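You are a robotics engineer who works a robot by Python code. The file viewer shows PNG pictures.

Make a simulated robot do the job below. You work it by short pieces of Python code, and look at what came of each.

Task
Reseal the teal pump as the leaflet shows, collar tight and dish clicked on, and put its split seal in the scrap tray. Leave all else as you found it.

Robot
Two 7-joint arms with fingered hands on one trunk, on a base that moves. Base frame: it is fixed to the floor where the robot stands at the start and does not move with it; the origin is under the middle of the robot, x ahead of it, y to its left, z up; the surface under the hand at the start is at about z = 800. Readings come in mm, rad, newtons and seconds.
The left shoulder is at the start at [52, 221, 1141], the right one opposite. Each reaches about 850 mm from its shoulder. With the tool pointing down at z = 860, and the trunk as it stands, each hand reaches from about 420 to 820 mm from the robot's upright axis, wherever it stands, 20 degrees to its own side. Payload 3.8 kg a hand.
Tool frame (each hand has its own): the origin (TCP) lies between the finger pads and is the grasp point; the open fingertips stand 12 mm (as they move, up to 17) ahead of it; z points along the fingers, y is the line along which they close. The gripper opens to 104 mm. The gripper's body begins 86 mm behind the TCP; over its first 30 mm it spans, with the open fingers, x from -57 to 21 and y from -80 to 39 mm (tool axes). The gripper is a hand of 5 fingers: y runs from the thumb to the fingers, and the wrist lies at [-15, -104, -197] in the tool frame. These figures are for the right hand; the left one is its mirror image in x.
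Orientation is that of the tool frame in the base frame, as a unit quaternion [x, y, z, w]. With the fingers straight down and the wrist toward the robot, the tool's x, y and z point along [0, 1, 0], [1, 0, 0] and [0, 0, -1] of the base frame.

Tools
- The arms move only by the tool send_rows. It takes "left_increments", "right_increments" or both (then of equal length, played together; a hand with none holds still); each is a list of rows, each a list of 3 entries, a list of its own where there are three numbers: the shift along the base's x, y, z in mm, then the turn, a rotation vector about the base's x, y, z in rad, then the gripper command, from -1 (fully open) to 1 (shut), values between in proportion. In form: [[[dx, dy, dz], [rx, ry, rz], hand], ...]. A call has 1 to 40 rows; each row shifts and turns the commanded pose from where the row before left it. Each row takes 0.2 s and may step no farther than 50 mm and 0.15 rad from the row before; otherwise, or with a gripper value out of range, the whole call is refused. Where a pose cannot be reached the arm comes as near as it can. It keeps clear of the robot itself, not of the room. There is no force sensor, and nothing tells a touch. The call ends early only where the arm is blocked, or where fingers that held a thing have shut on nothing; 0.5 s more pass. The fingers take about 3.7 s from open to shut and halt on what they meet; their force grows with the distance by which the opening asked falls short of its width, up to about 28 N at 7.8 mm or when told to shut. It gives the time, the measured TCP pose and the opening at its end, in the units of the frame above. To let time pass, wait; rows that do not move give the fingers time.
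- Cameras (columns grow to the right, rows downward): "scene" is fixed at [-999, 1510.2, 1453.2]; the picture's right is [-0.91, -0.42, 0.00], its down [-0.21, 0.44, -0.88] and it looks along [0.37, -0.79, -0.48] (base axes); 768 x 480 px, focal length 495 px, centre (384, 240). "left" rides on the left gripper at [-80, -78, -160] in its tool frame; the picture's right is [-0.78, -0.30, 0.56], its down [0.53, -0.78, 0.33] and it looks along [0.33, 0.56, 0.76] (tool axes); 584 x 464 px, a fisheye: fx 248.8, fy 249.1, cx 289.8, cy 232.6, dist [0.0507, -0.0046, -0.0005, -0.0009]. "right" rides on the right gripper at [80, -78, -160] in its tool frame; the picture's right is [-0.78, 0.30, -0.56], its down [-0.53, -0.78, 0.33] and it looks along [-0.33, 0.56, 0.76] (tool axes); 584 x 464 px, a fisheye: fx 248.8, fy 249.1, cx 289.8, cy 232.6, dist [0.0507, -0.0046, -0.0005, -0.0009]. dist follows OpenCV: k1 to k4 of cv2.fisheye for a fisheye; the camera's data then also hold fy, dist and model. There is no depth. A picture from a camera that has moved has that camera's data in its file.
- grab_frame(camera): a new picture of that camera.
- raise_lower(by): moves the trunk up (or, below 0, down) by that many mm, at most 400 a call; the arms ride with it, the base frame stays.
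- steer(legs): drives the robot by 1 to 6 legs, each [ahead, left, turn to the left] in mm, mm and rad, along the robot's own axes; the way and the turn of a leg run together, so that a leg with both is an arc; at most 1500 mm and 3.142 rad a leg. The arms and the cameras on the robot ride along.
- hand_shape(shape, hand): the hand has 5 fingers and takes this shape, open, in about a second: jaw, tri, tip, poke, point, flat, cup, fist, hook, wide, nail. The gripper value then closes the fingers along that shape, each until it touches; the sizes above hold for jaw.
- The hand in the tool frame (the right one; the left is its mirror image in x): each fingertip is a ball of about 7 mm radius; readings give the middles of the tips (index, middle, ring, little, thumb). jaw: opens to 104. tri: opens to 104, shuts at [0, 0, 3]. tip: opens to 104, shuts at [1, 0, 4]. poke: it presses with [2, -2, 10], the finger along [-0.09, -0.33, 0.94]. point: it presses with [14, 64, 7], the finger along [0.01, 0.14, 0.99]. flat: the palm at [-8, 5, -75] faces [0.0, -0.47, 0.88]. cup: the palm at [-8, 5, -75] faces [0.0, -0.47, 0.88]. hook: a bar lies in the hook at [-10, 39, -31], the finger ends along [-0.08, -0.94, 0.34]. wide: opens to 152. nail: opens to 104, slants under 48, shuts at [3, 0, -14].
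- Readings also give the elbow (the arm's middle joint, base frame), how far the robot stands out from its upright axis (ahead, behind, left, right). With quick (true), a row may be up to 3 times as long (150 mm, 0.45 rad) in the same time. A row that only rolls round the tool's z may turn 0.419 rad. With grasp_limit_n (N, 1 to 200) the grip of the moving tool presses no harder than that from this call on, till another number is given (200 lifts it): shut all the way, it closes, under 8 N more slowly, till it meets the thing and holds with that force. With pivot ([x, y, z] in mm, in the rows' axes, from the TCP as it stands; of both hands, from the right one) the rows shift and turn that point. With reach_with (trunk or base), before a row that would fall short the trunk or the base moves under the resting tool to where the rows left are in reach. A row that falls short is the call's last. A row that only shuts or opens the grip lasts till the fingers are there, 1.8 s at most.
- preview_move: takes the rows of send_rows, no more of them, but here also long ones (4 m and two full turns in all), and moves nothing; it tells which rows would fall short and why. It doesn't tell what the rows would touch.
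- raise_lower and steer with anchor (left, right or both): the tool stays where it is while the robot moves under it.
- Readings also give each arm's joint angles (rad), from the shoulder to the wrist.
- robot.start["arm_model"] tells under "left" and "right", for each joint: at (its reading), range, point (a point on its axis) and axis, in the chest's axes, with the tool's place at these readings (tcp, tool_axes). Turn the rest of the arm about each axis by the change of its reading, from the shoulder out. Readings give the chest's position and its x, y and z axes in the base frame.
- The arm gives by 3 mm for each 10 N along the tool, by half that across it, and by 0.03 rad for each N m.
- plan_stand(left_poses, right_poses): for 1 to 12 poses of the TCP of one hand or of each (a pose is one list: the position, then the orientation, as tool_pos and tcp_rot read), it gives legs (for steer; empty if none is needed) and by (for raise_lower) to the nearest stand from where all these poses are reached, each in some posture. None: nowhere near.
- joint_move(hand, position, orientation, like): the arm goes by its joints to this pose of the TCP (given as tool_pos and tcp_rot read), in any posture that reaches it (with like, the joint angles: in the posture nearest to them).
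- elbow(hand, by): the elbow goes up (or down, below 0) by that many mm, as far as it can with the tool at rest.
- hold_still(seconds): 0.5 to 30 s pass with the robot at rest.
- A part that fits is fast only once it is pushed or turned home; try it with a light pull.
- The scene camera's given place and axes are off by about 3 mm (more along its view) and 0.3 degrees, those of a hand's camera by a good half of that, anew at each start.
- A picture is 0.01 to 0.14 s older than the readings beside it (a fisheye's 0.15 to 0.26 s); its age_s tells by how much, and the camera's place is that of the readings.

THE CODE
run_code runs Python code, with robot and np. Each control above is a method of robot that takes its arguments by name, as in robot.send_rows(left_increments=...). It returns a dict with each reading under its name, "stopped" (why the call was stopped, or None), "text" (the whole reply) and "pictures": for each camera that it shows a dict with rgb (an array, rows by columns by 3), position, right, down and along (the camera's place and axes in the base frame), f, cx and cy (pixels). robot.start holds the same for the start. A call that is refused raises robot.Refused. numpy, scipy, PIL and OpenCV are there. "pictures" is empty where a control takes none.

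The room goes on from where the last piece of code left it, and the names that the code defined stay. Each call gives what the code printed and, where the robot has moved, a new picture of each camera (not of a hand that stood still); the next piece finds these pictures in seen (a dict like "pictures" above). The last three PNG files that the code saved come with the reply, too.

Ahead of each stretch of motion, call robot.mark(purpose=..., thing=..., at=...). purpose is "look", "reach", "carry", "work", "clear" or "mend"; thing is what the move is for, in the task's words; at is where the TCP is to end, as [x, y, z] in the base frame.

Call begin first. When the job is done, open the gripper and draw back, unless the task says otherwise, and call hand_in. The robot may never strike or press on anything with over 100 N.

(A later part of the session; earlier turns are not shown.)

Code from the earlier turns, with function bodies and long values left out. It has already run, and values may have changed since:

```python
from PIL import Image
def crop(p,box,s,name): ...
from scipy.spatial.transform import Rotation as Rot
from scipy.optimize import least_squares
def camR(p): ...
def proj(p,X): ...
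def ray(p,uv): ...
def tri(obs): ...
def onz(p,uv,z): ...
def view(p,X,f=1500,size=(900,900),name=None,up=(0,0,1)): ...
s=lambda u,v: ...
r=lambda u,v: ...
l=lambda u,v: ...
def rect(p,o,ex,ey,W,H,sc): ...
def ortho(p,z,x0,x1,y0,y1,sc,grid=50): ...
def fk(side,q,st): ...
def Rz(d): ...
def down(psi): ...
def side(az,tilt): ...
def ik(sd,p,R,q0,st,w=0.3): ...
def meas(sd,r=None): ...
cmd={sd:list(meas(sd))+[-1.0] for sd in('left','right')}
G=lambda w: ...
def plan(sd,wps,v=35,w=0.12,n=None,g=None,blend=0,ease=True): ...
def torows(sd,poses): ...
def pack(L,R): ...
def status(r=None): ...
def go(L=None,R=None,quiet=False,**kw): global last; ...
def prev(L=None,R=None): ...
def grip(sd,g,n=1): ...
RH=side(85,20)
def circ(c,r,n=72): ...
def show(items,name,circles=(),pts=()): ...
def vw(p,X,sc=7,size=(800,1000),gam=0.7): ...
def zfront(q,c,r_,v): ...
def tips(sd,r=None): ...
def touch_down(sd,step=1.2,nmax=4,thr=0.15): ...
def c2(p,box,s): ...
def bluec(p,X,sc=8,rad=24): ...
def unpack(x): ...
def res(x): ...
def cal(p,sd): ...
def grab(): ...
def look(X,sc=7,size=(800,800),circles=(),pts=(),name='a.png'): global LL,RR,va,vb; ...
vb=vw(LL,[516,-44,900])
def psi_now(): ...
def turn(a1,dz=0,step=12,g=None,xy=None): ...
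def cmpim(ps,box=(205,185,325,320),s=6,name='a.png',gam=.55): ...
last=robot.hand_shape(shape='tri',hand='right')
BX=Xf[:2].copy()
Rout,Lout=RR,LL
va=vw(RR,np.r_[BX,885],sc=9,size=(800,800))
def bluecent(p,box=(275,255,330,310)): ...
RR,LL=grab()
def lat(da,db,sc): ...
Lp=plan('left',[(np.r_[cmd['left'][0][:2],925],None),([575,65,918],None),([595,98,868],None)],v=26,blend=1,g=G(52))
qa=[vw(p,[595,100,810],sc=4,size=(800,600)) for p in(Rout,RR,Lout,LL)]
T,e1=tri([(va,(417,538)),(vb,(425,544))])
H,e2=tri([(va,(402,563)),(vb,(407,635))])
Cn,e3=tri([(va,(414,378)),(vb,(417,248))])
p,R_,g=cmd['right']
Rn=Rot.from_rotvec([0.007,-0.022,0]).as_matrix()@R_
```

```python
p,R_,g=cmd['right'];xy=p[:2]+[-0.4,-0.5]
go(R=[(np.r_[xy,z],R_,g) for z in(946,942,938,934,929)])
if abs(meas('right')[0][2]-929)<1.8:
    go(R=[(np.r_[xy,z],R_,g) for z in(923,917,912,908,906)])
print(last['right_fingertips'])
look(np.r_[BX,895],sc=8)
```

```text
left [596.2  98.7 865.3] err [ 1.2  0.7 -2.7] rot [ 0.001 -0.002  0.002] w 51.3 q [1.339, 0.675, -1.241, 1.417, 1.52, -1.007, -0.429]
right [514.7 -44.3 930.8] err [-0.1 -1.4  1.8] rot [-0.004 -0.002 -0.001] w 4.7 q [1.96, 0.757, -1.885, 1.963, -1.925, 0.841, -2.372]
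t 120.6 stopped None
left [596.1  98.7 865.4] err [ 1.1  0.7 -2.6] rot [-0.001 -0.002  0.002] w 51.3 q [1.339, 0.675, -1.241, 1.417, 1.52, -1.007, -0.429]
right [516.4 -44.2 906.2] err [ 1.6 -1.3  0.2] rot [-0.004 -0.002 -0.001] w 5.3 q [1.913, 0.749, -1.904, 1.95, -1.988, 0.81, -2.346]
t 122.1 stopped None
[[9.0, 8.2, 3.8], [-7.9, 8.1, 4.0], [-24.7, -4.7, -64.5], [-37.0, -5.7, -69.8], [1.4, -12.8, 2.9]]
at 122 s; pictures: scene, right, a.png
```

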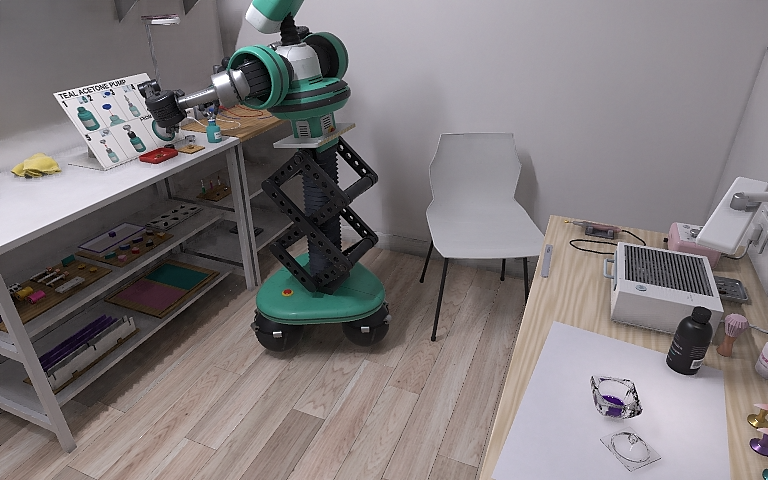

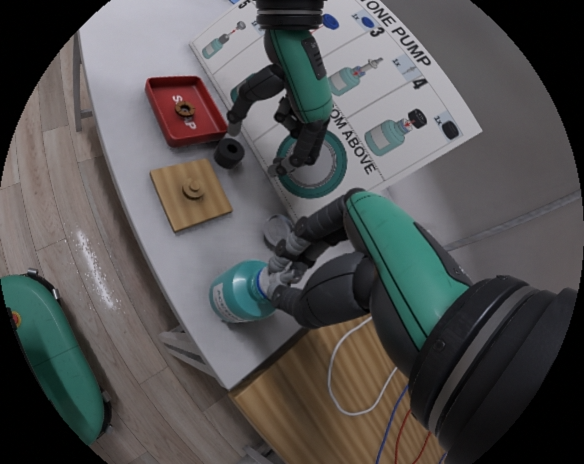

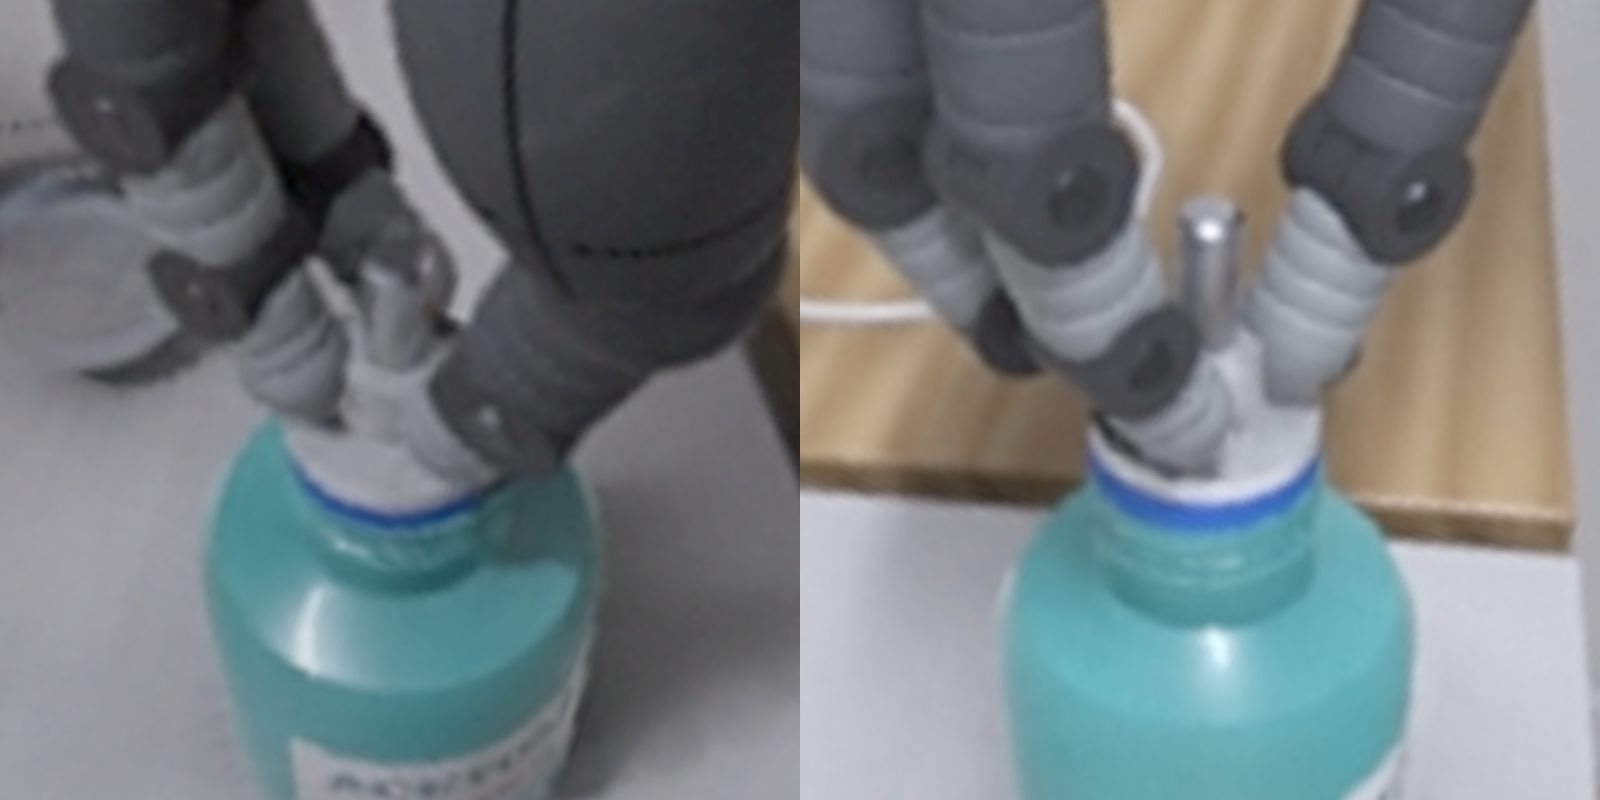

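```python
robot.mark(purpose='clear',thing='pump stem',at=[*BX,938])
go(R=grip('right',G(36)),quiet=True)
go(R=plan('right',[(np.r_[BX,938],down(30))],v=10,g=-1))
last=robot.hand_shape(shape='jaw',hand='right');cmd['right'][2]=-1.
look(np.r_[BX,895],sc=8,name='b.png');vaS,vbS=va,vb
va=vw(RR,[594,126,822],sc=7,size=(800,700));vb=vw(LL,[594,126,822],sc=7,size=(800,700));show([va,vb],'a.png',[([594,126,822],18.3)])
```

```text
left [596.2  98.8 865.6] err [ 1.2  0.8 -2.4] rot [-0.001 -0.002  0.002] w 51.3 q [1.342, 0.677, -1.239, 1.421, 1.52, -1.011, -0.426]
right [516.3 -45.2 940.3] err [ 0.5 -1.4  2.3] rot [ 0.002 -0.001  0.003] w 101.7 q [1.997, 0.737, -1.887, 1.955, -1.909, 0.895, -2.285]
t 125.2 stopped None
at 126 s; pictures: scene, right, b.png, a.png
```

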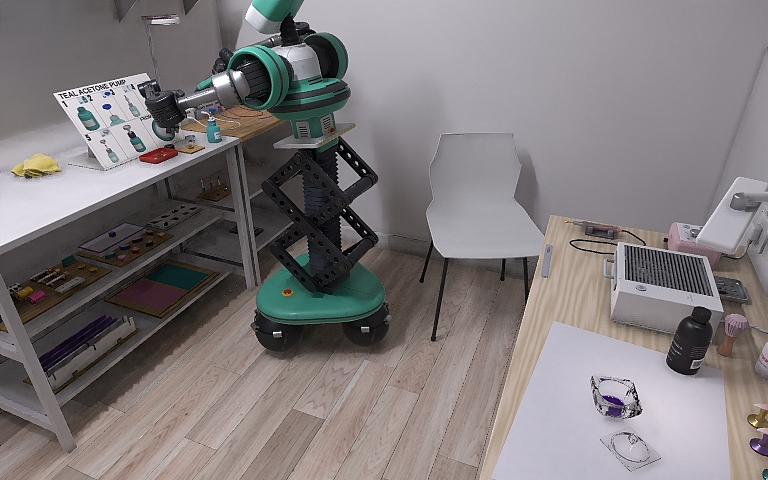

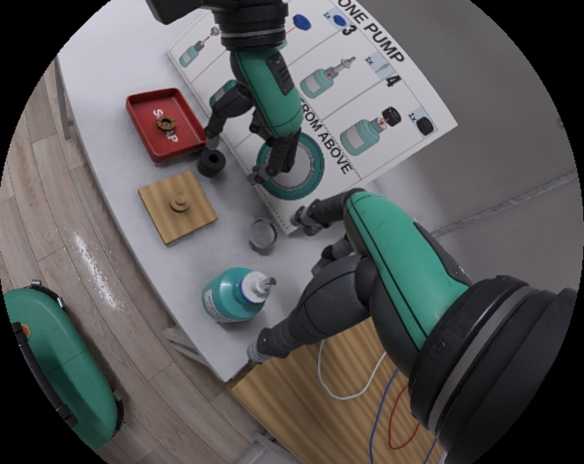

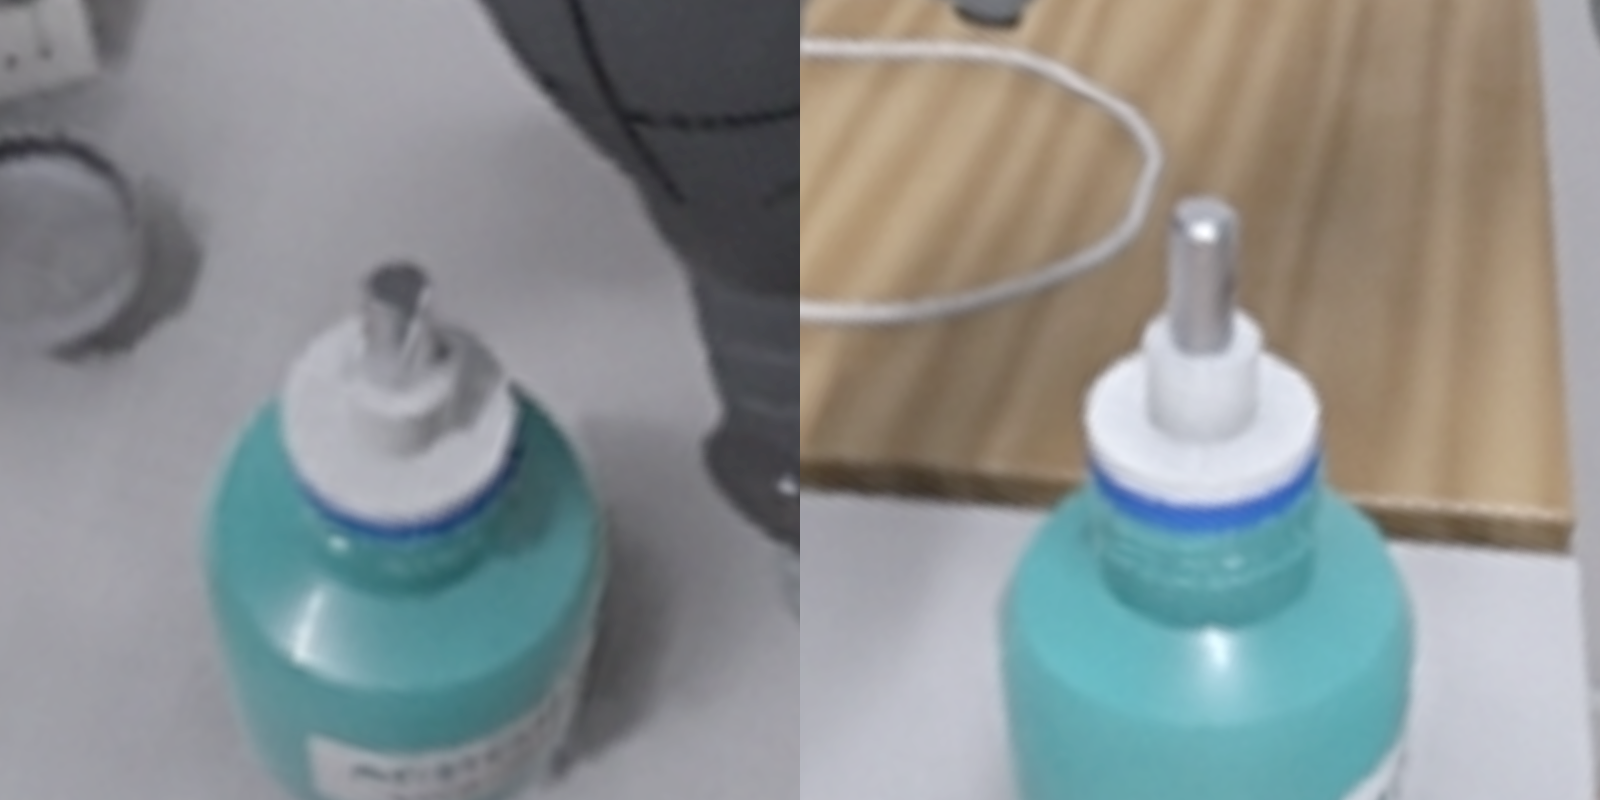

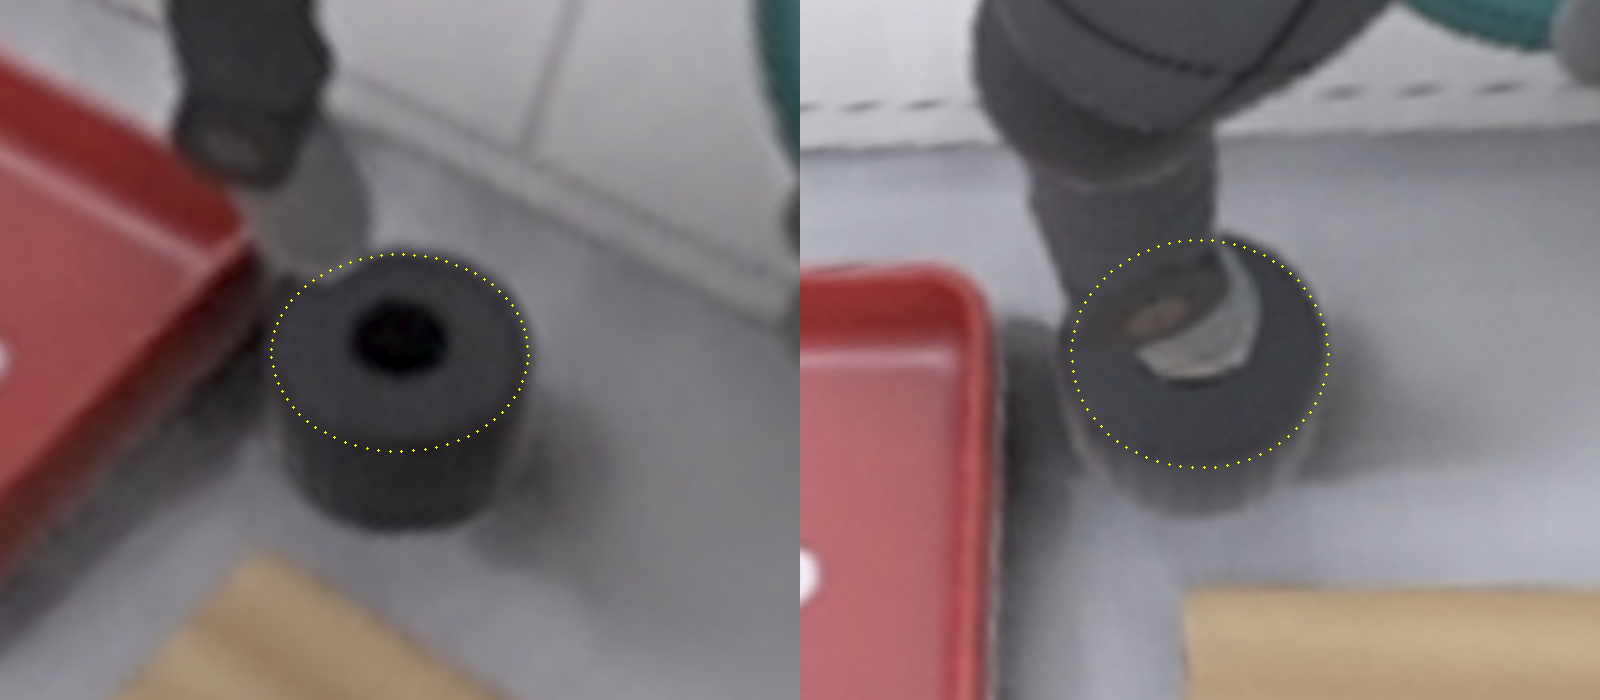

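```python
print('spigot',tri([(vaS,(395,284)),(vbS,(404,214))]),'flange',tri([(vaS,(401,411)),(vbS,(403,409))]))
CC,e=tri([(va,(400,342)),(vb,(395,348))]);print(CC,e)
PH=np.array([515.2,-44.2,850.5])
Rp=plan('right',[(np.r_[BX+[0,-12],895],side(85,30)),(np.r_[BX+[-.5,-8],865],RH),(PH,RH)],w=.13,v=16,blend=1,g=-1)
Rp=[(p,R_,G(80) if i>=len(Rp)-2 else g) for i,(p,R_,g) in enumerate(Rp)]
Lp=plan('left',[(np.r_[CC[:2],842],down(-5))],n=len(Rp),g=G(48))
print(len(Rp));prev(Lp,Rp)
q=np.array(last['right_joint angles'])
for p,R_,g in Rp:
    q,e=ik('right',p,R_,q,last);print(q.round(2),round(e,1),fk('right',q,last)[2][3].round())
```

```text
spigot (array([515.4, -43.1, 922.8]), array([ 0.1,  2.1, -1.7, -1.4])) flange (array([515.3, -43.8, 893.5]), array([-0. , -1.6,  1.3,  1. ]))
[594.4 126.6 822.6] [-1.8  1.7  0.6 -2.4]
15
every row is in reach
left fingertips at the last pose, as now bent (base frame): [[627.0, 115.0, 837.0], [629.0, 132.0, 837.0], [590.0, 152.0, 897.0], [590.0, 163.0, 903.0], [561.0, 129.0, 838.0]]
right fingertips at the last pose, as now bent (base frame): [[573.0, -45.0, 856.0], [574.0, -50.0, 840.0], [566.0, -58.0, 825.0], [562.0, -78.0, 816.0], [457.0, -38.0, 851.0]]
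[ 1.98  0.75 -1.89  1.96 -1.92  0.88 -2.25] 0.0 [ 281. -400. 1192.]
[ 1.96  0.78 -1.88  1.97 -1.94  0.83 -2.2 ] 0.0 [ 275. -409. 1185.]
[ 1.92  0.84 -1.87  1.99 -1.96  0.76 -2.13] 0.0 [ 267. -421. 1174.]
[ 1.87  0.89 -1.86  2.   -1.99  0.69 -2.05] 0.0 [ 258. -431. 1163.]
[ 1.82  0.93 -1.85  2.01 -2.03  0.61 -1.96] 0.0 [ 249. -440. 1152.]
[ 1.76  0.98 -1.83  2.02 -2.08  0.54 -1.86] 0.0 [ 240. -448. 1141.]
[ 1.69  1.01 -1.8   2.03 -2.16  0.47 -1.75] 0.0 [ 231. -455. 1128.]
[ 1.6   1.05 -1.75  2.03 -2.25  0.4  -1.61] 0.0 [ 222. -461. 1114.]
[ 1.47  1.07 -1.67  2.03 -2.38  0.35 -1.47] 0.0 [ 212. -465. 1097.]
[ 1.31  1.09 -1.55  2.03 -2.52  0.31 -1.31] 0.0 [ 201. -468. 1077.]
[ 1.11  1.09 -1.39  2.02 -2.66  0.26 -1.16] 0.0 [ 188. -468. 1052.]
[ 0.94  1.06 -1.26  1.97 -2.75  0.17 -1.12] 0.0 [ 178. -463. 1028.]
[ 0.78  1.   -1.14  1.91 -2.8   0.08 -1.12] 0.0 [ 169. -455. 1003.]
[ 0.75  0.98 -1.13  1.89 -2.82  0.08 -1.13] 0.0 [ 168. -450.  995.]
[ 0.74  0.97 -1.12  1.88 -2.83  0.07 -1.13] 0.0 [ 168. -448.  991.]
at 126 s; pictures: scene
```

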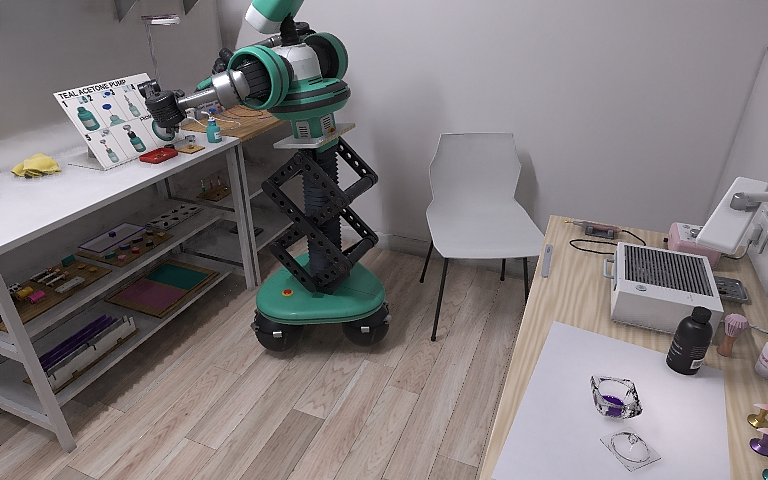

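```python
robot.mark(purpose='reach',thing='collar (left hand) and bottle (right hand)',at=[*CC[:2],820])
go(Lp,Rp);print(tips('right').round(1))
look(np.r_[BX,860],sc=5,name='b.png')
va=vw(RR,CC,sc=6,size=(800,700));vb=vw(LL,CC,sc=6,size=(800,700));show([va,vb],'a.png',[(CC,18.3)])
```

```text
left [595.3 125.7 841.6] err [ 0.9 -0.9 -0.4] rot [-0.004 -0.004 -0.002] w 48.5 q [1.3, 0.733, -1.33, 1.689, 0.749, -1.141, 0.949]
right [516.1 -45.8 850.3] err [ 0.9 -1.6 -0.2] rot [-0.006  0.001  0.005] w 84.9 q [0.75, 0.976, -1.134, 1.874, -2.78, 0.07, -1.176]
t 129.6 stopped None
[[564.6 -43.6 854.7]
 [564.5 -50.3 838.6]
 [562.1 -58.7 824.4]
 [564.2 -77.6 815.2]
 [468.2 -39.1 849.4]]
at 130 s; pictures: scene, right, left, b.png, a.png
```

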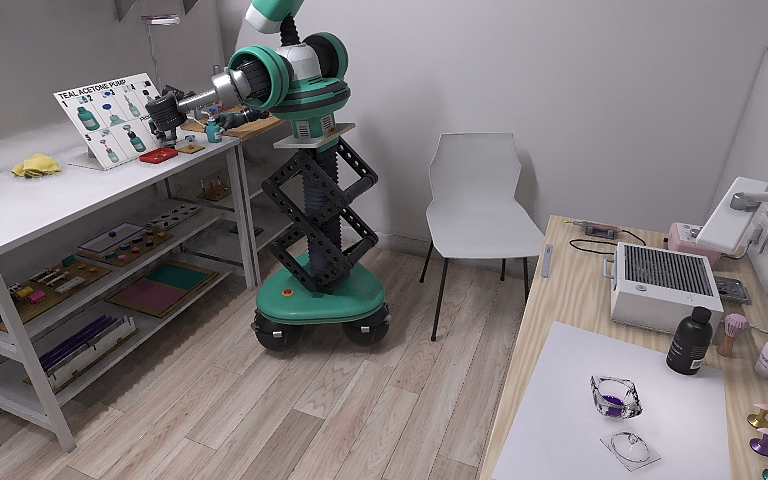

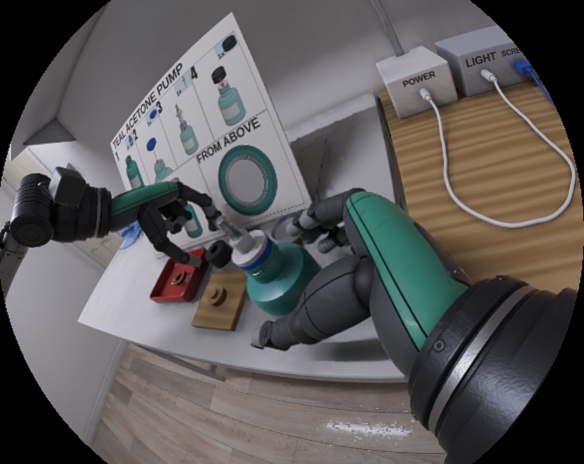

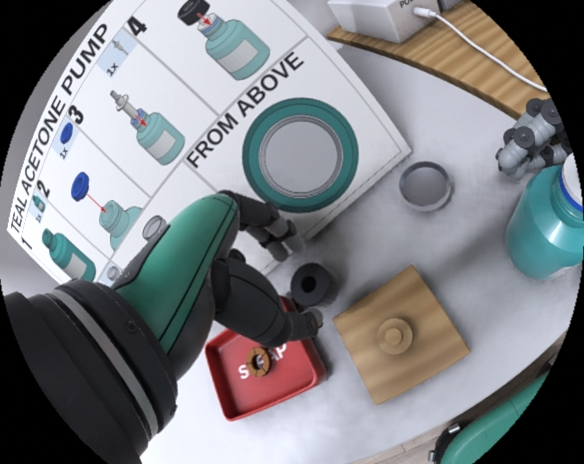

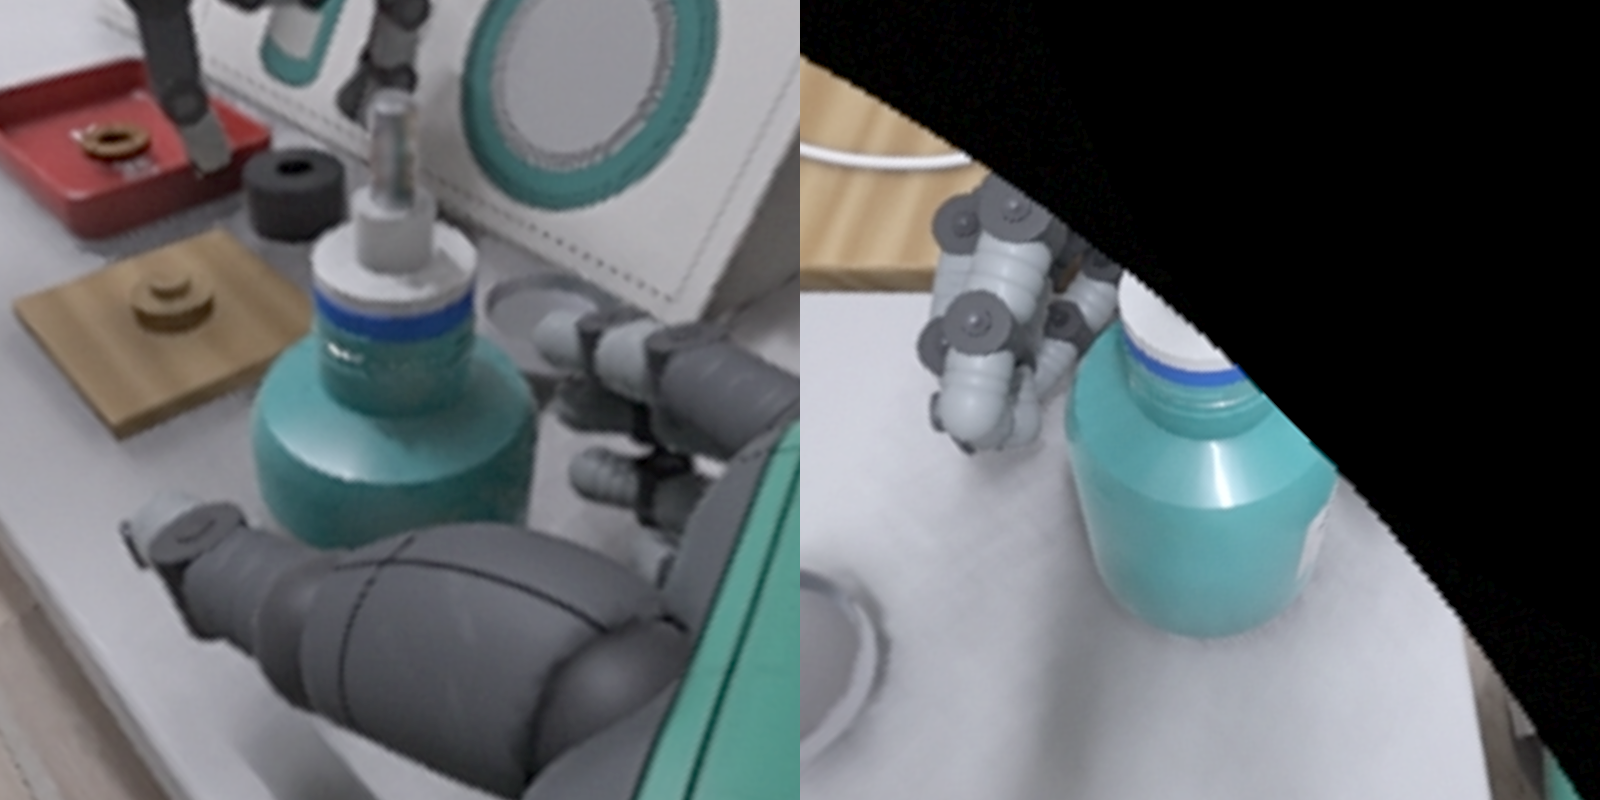

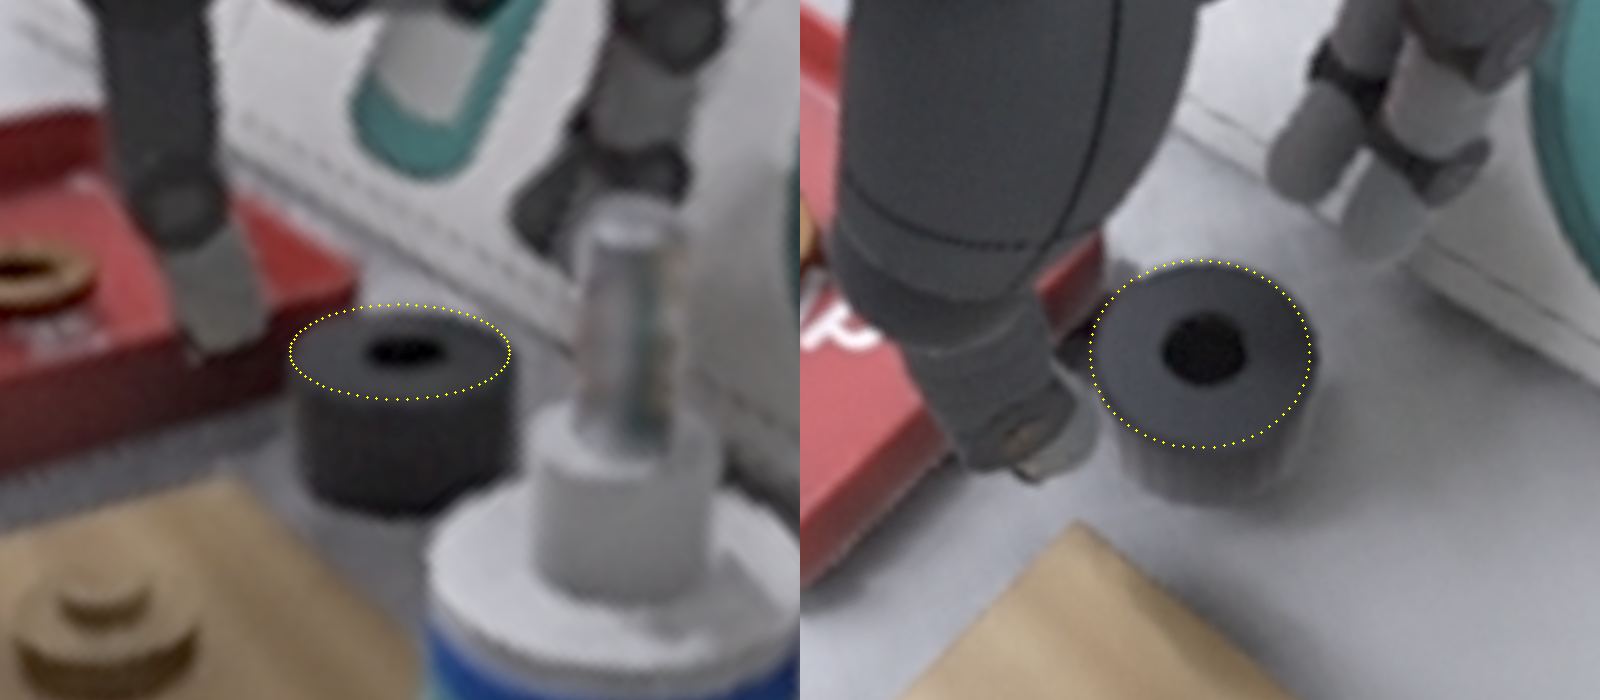

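```python
p,R_,g=cmd['right']
Lp=plan('left',[([594.6,126.6,820.5],None)],v=6)
Rp=[(p+[-0.6,1.3,0],R_,G(62))]*len(Lp)
go(Lp,Rp,grasp_limit_n=200)
go(grip('left',1.0),grip('right',1.0));print(last['left_fingertips'],last['right_fingertips'])
look(CC,sc=6,size=(800,700),circles=[(CC,18.3)])
```

```text
left [596.4 127.7 820.9] err [1.8 1.1 0.4] rot [-0.004 -0.001 -0.003] w 48.1 q [1.265, 0.723, -1.34, 1.663, 0.714, -1.103, 0.956]
right [514.1 -42.8 851.5] err [-0.5  0.1  1. ] rot [-0.006  0.001  0.005] w 62.7 q [0.747, 0.974, -1.131, 1.876, -2.782, 0.073, -1.176]
t 131.3 stopped None
left [596.5 127.8 820.7] err [1.9 1.2 0.2] rot [-0.003 -0.003 -0.003] w 28.1 q [1.264, 0.723, -1.34, 1.663, 0.714, -1.101, 0.956]
right [514.2 -42.6 851.7] err [-0.4  0.3  1.2] rot [-0.007 -0.002  0.002] w 44.8 q [0.745, 0.972, -1.129, 1.876, -2.784, 0.072, -1.178]
t 133.0 stopped None
[[-9.1, 20.5, 3.6], [9.5, 20.9, 4.5], [25.1, -8.3, -60.1], [36.2, -7.0, -66.9], [-0.1, -24.4, 3.0]] [[4.6, 32.3, 4.0], [-10.9, 33.0, 4.5], [-27.3, 32.4, -0.3], [-43.1, 28.0, -12.1], [0.9, -32.4, 2.6]]
at 133 s; pictures: scene, right, left, a.png
```

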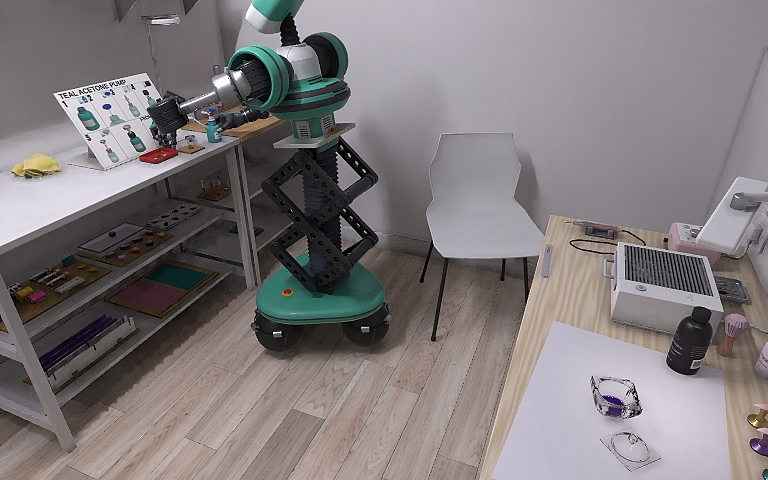

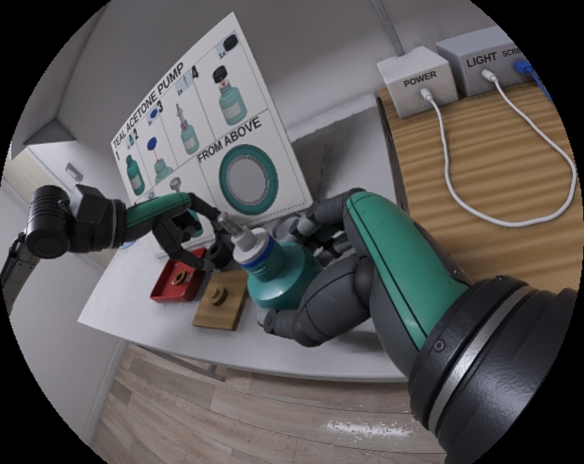

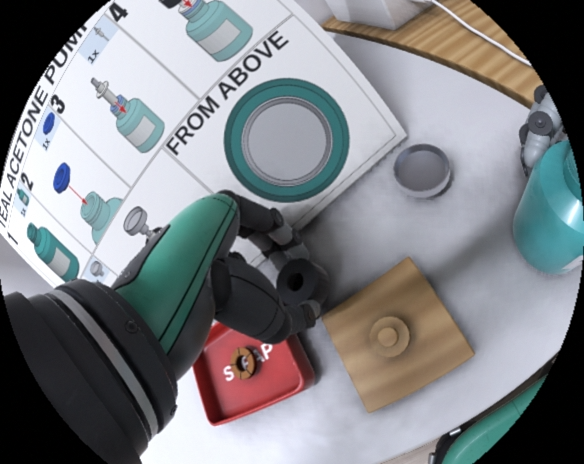

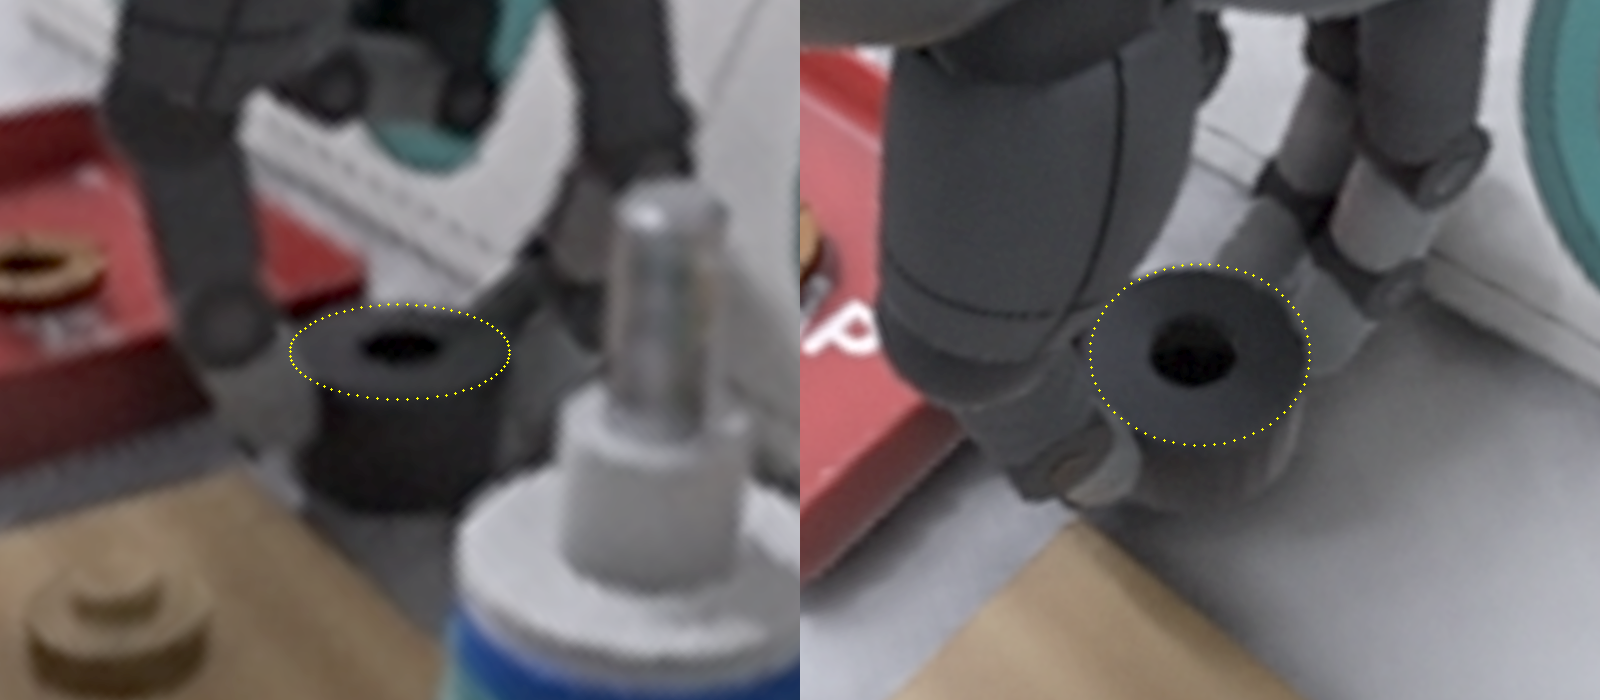

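```python
BX=np.array([515.3,-43.8])
robot.mark(purpose='carry',thing='collar',at=[*BX,901])
Rc=down(20);xy=BX+(Rc@[0,0.9,0])[:2]
go(plan('left',[([592,124,870],None),([555,40,958],down(15)),(np.r_[xy,960],Rc),(np.r_[xy,950],None)],v=28,blend=1))
print(last['left_fingertips'])
look(np.r_[BX,920],sc=9,size=(800,1000))
```

```text
left [516.7 -44.  949.7] err [ 0.6 -0.5 -0.3] rot [0.001 0.002 0.002] w 26.1 q [1.562, 0.202, -1.393, 1.662, 0.778, -1.829, 1.644]
right [514.2 -42.9 851.3] err [-0.4  0.   0.8] rot [-0.006  0.003  0.003] w 44.0 q [0.749, 0.974, -1.133, 1.876, -2.78, 0.075, -1.176]
t 136.1 stopped None
[[-9.1, 20.5, 3.6], [9.5, 20.9, 4.5], [25.3, -4.1, -65.9], [36.3, -5.4, -70.8], [-0.1, -24.4, 3.0]]
at 136 s; pictures: scene, left, a.png
```

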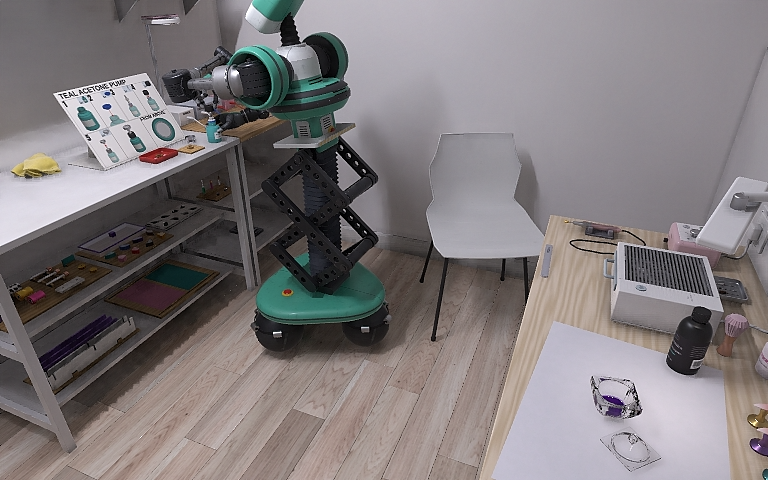

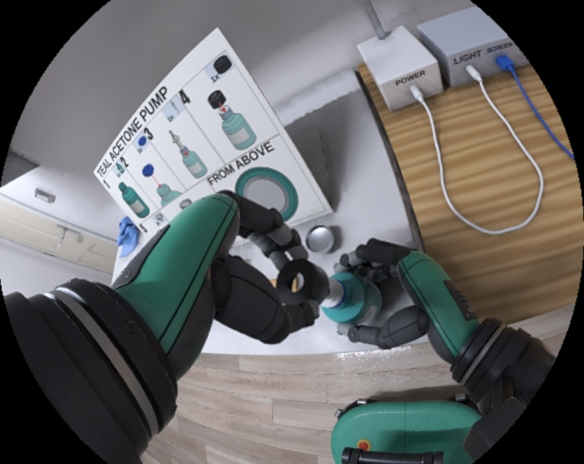

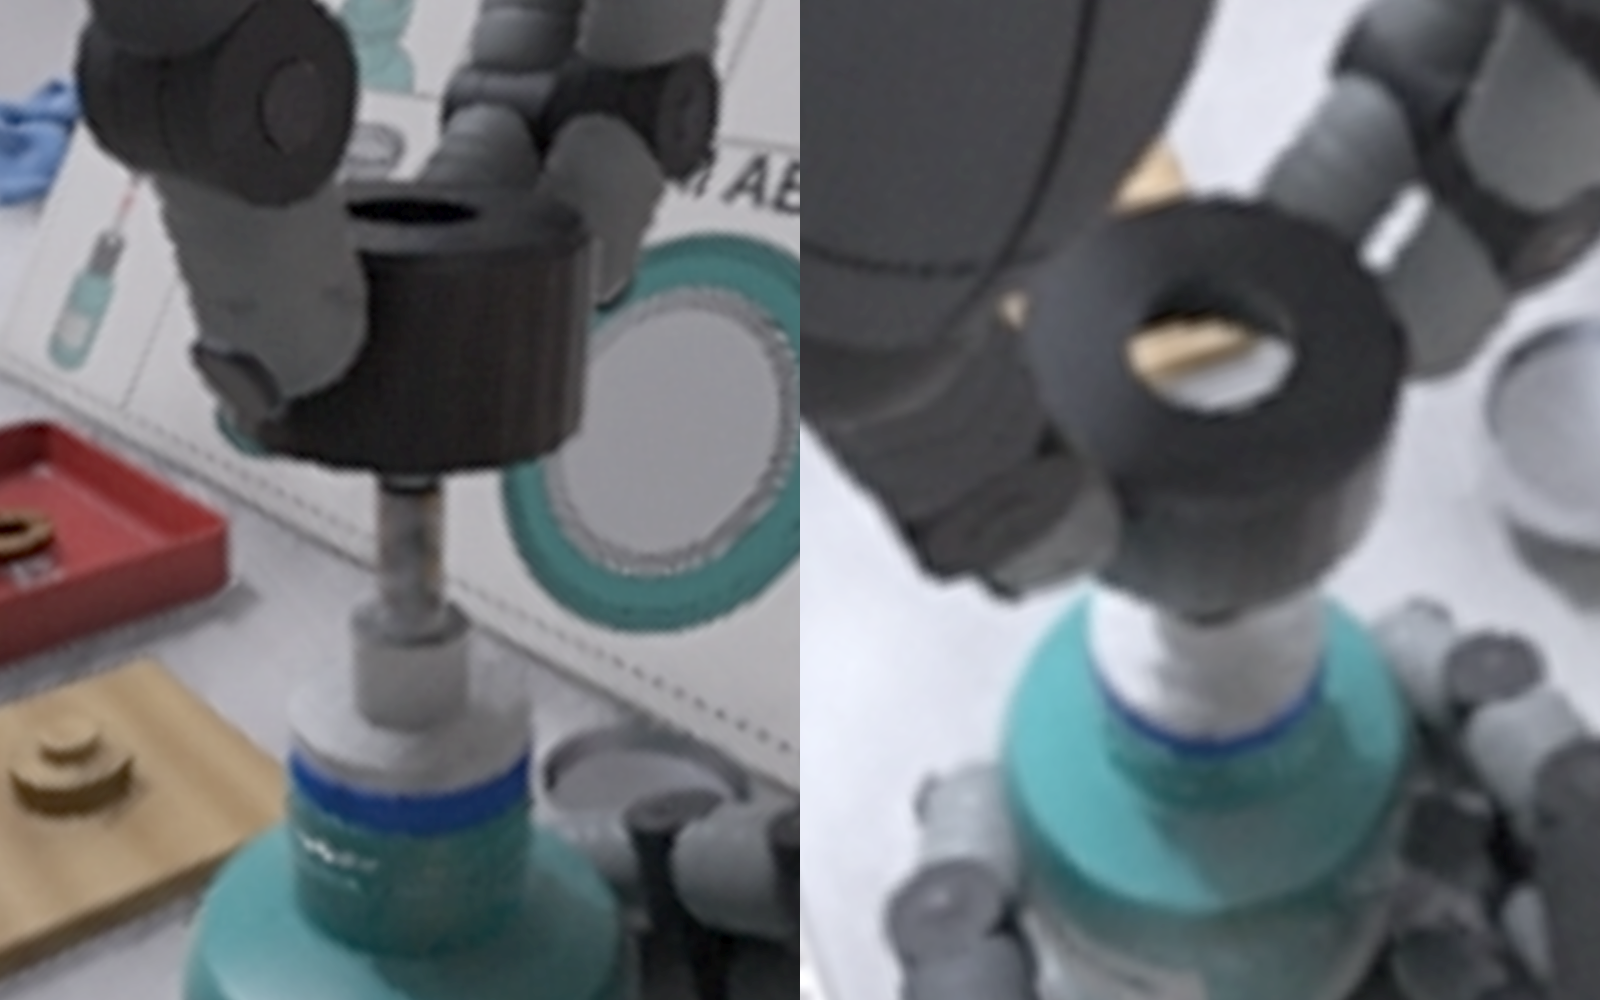

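```python
Ct,e=tri([(va,(404,209)),(vb,(412,338))]);print(Ct,e)
def frontfit(obs,r_):
    def f(c):
        o=[]
        for q,uv in obs:
            d=q['position'][:2]-c[:2];d/=np.linalg.norm(d);o+=list(proj(q,np.r_[c[:2]+d*r_,c[2]])[0]-uv)
        return o
    o=least_squares(f,[515,-44,885.]);return o.x.round(1),o.fun.round(1)
Nk,e=frontfit([(va,(410,836)),(vb,(409,758))],14.4);print(Nk,e)
d=np.clip(Nk[:2]-Ct[:2],-1.5,1.5);print(d)
p,R_,g=cmd['left']
go(plan('left',[(np.r_[p[:2]+d,944],None),(np.r_[p[:2]+d,917],None)],v=8))
look(np.r_[BX,905],sc=10,size=(800,900))
```

```text
[515.8 -44.6 952.3] [ 4.5  0.9 -4.1 -1.6]
[515.3 -46.3 887. ] [ 2.2  0.4 -2.4 -0.9]
[-0.5 -1.5]
left [515.9 -45.2 915.5] err [ 0.3 -0.2 -1.5] rot [ 0.002  0.003 -0.001] w 26.1 q [1.566, 0.211, -1.489, 1.662, 0.787, -1.752, 1.707]
right [514.2 -42.8 851.4] err [-0.4  0.1  0.9] rot [-0.008  0.001  0.003] w 44.0 q [0.75, 0.976, -1.131, 1.88, -2.78, 0.075, -1.176]
t 137.9 stopped None
at 138 s; pictures: scene, left, a.png
```

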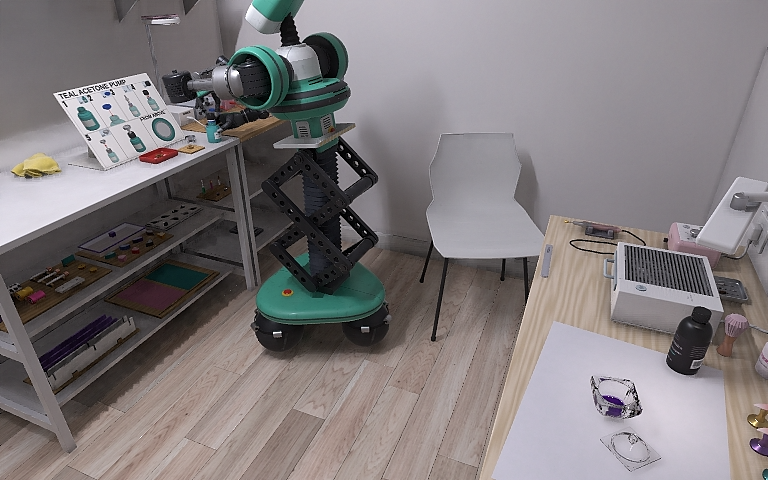

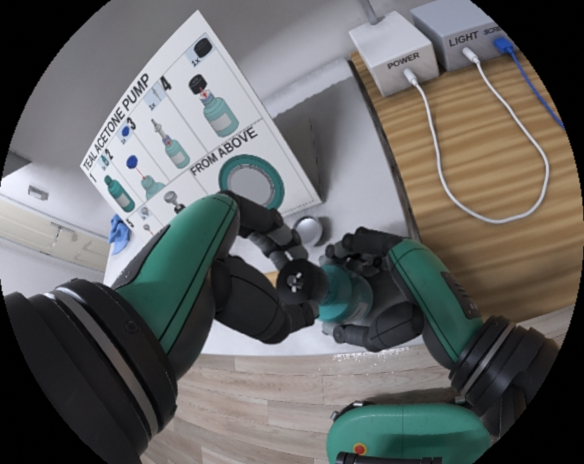

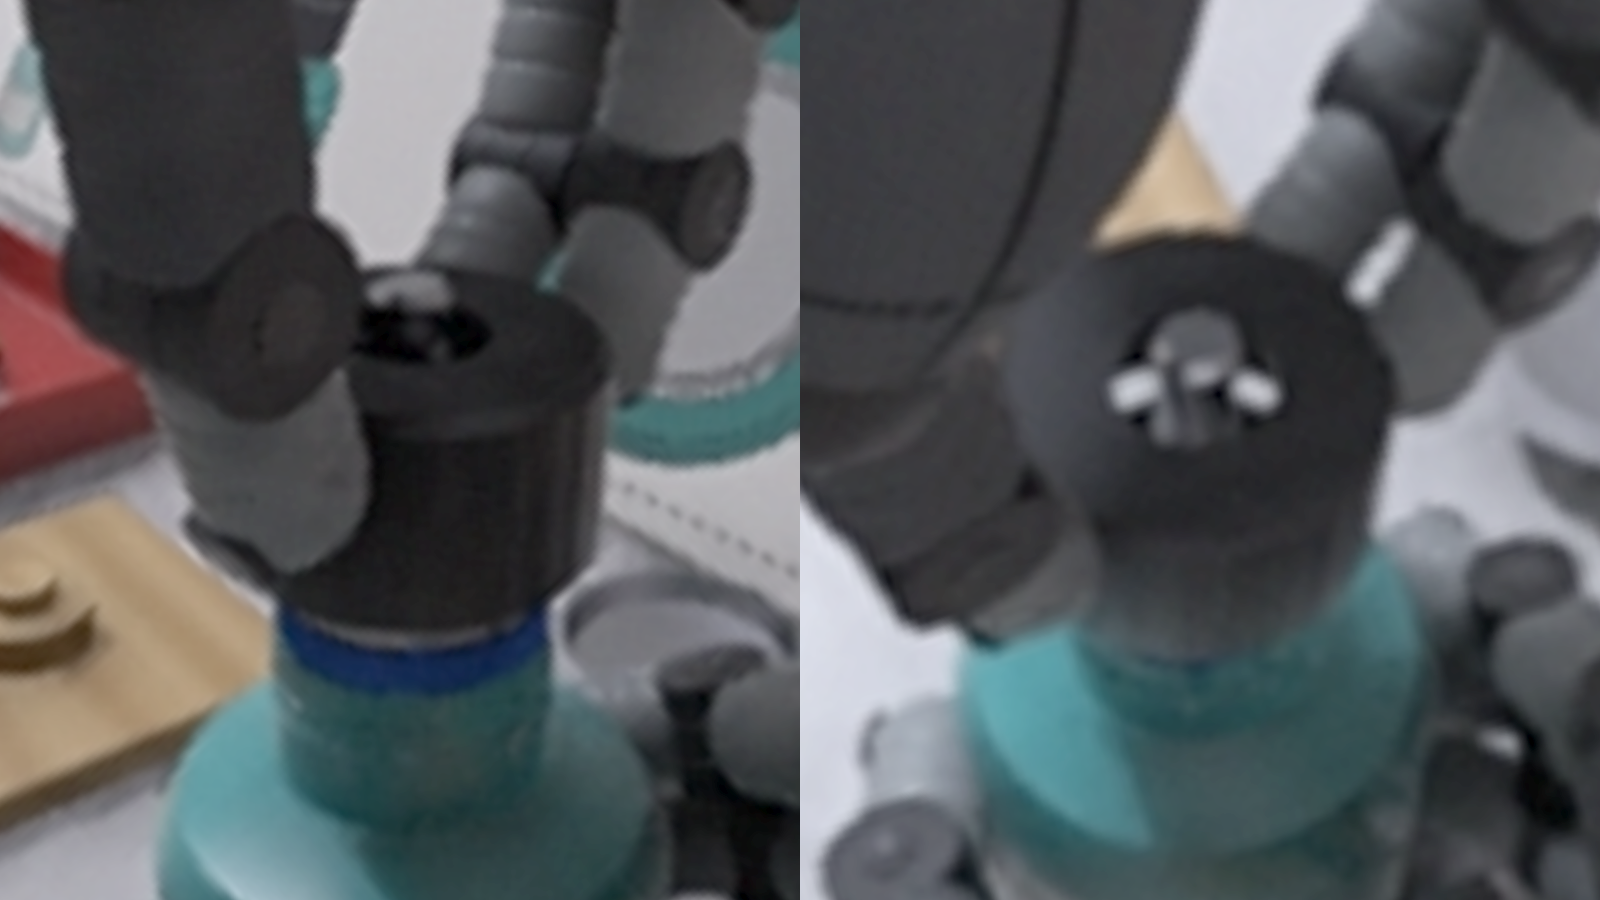

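```python
p,R_,g=cmd['left']
go([(np.r_[p[:2]+[0,0.3],z],R_,g) for z in(914,910.5,907,904,901,898.5)]);print(last['left_fingertips'])
look(np.r_[BX,890],sc=9,circles=[([515.3,-45.5,902.2],18.5)])
```

```text
left [516.8 -45.  901.4] err [ 1.2 -0.3  2.9] rot [ 0.002 -0.004  0.004] w 26.1 q [1.539, 0.211, -1.506, 1.655, 0.756, -1.733, 1.717]
right [513.9 -42.9 851.3] err [-0.7  0.   0.8] rot [-0.009 -0.     0.002] w 43.7 q [0.749, 0.974, -1.131, 1.876, -2.782, 0.073, -1.178]
t 139.3 stopped None
[[-9.1, 20.5, 3.6], [9.3, 21.6, 3.3], [25.3, -4.1, -65.9], [36.3, -5.4, -70.8], [-0.1, -24.4, 3.0]]
at 139 s; pictures: scene, left, a.png
```

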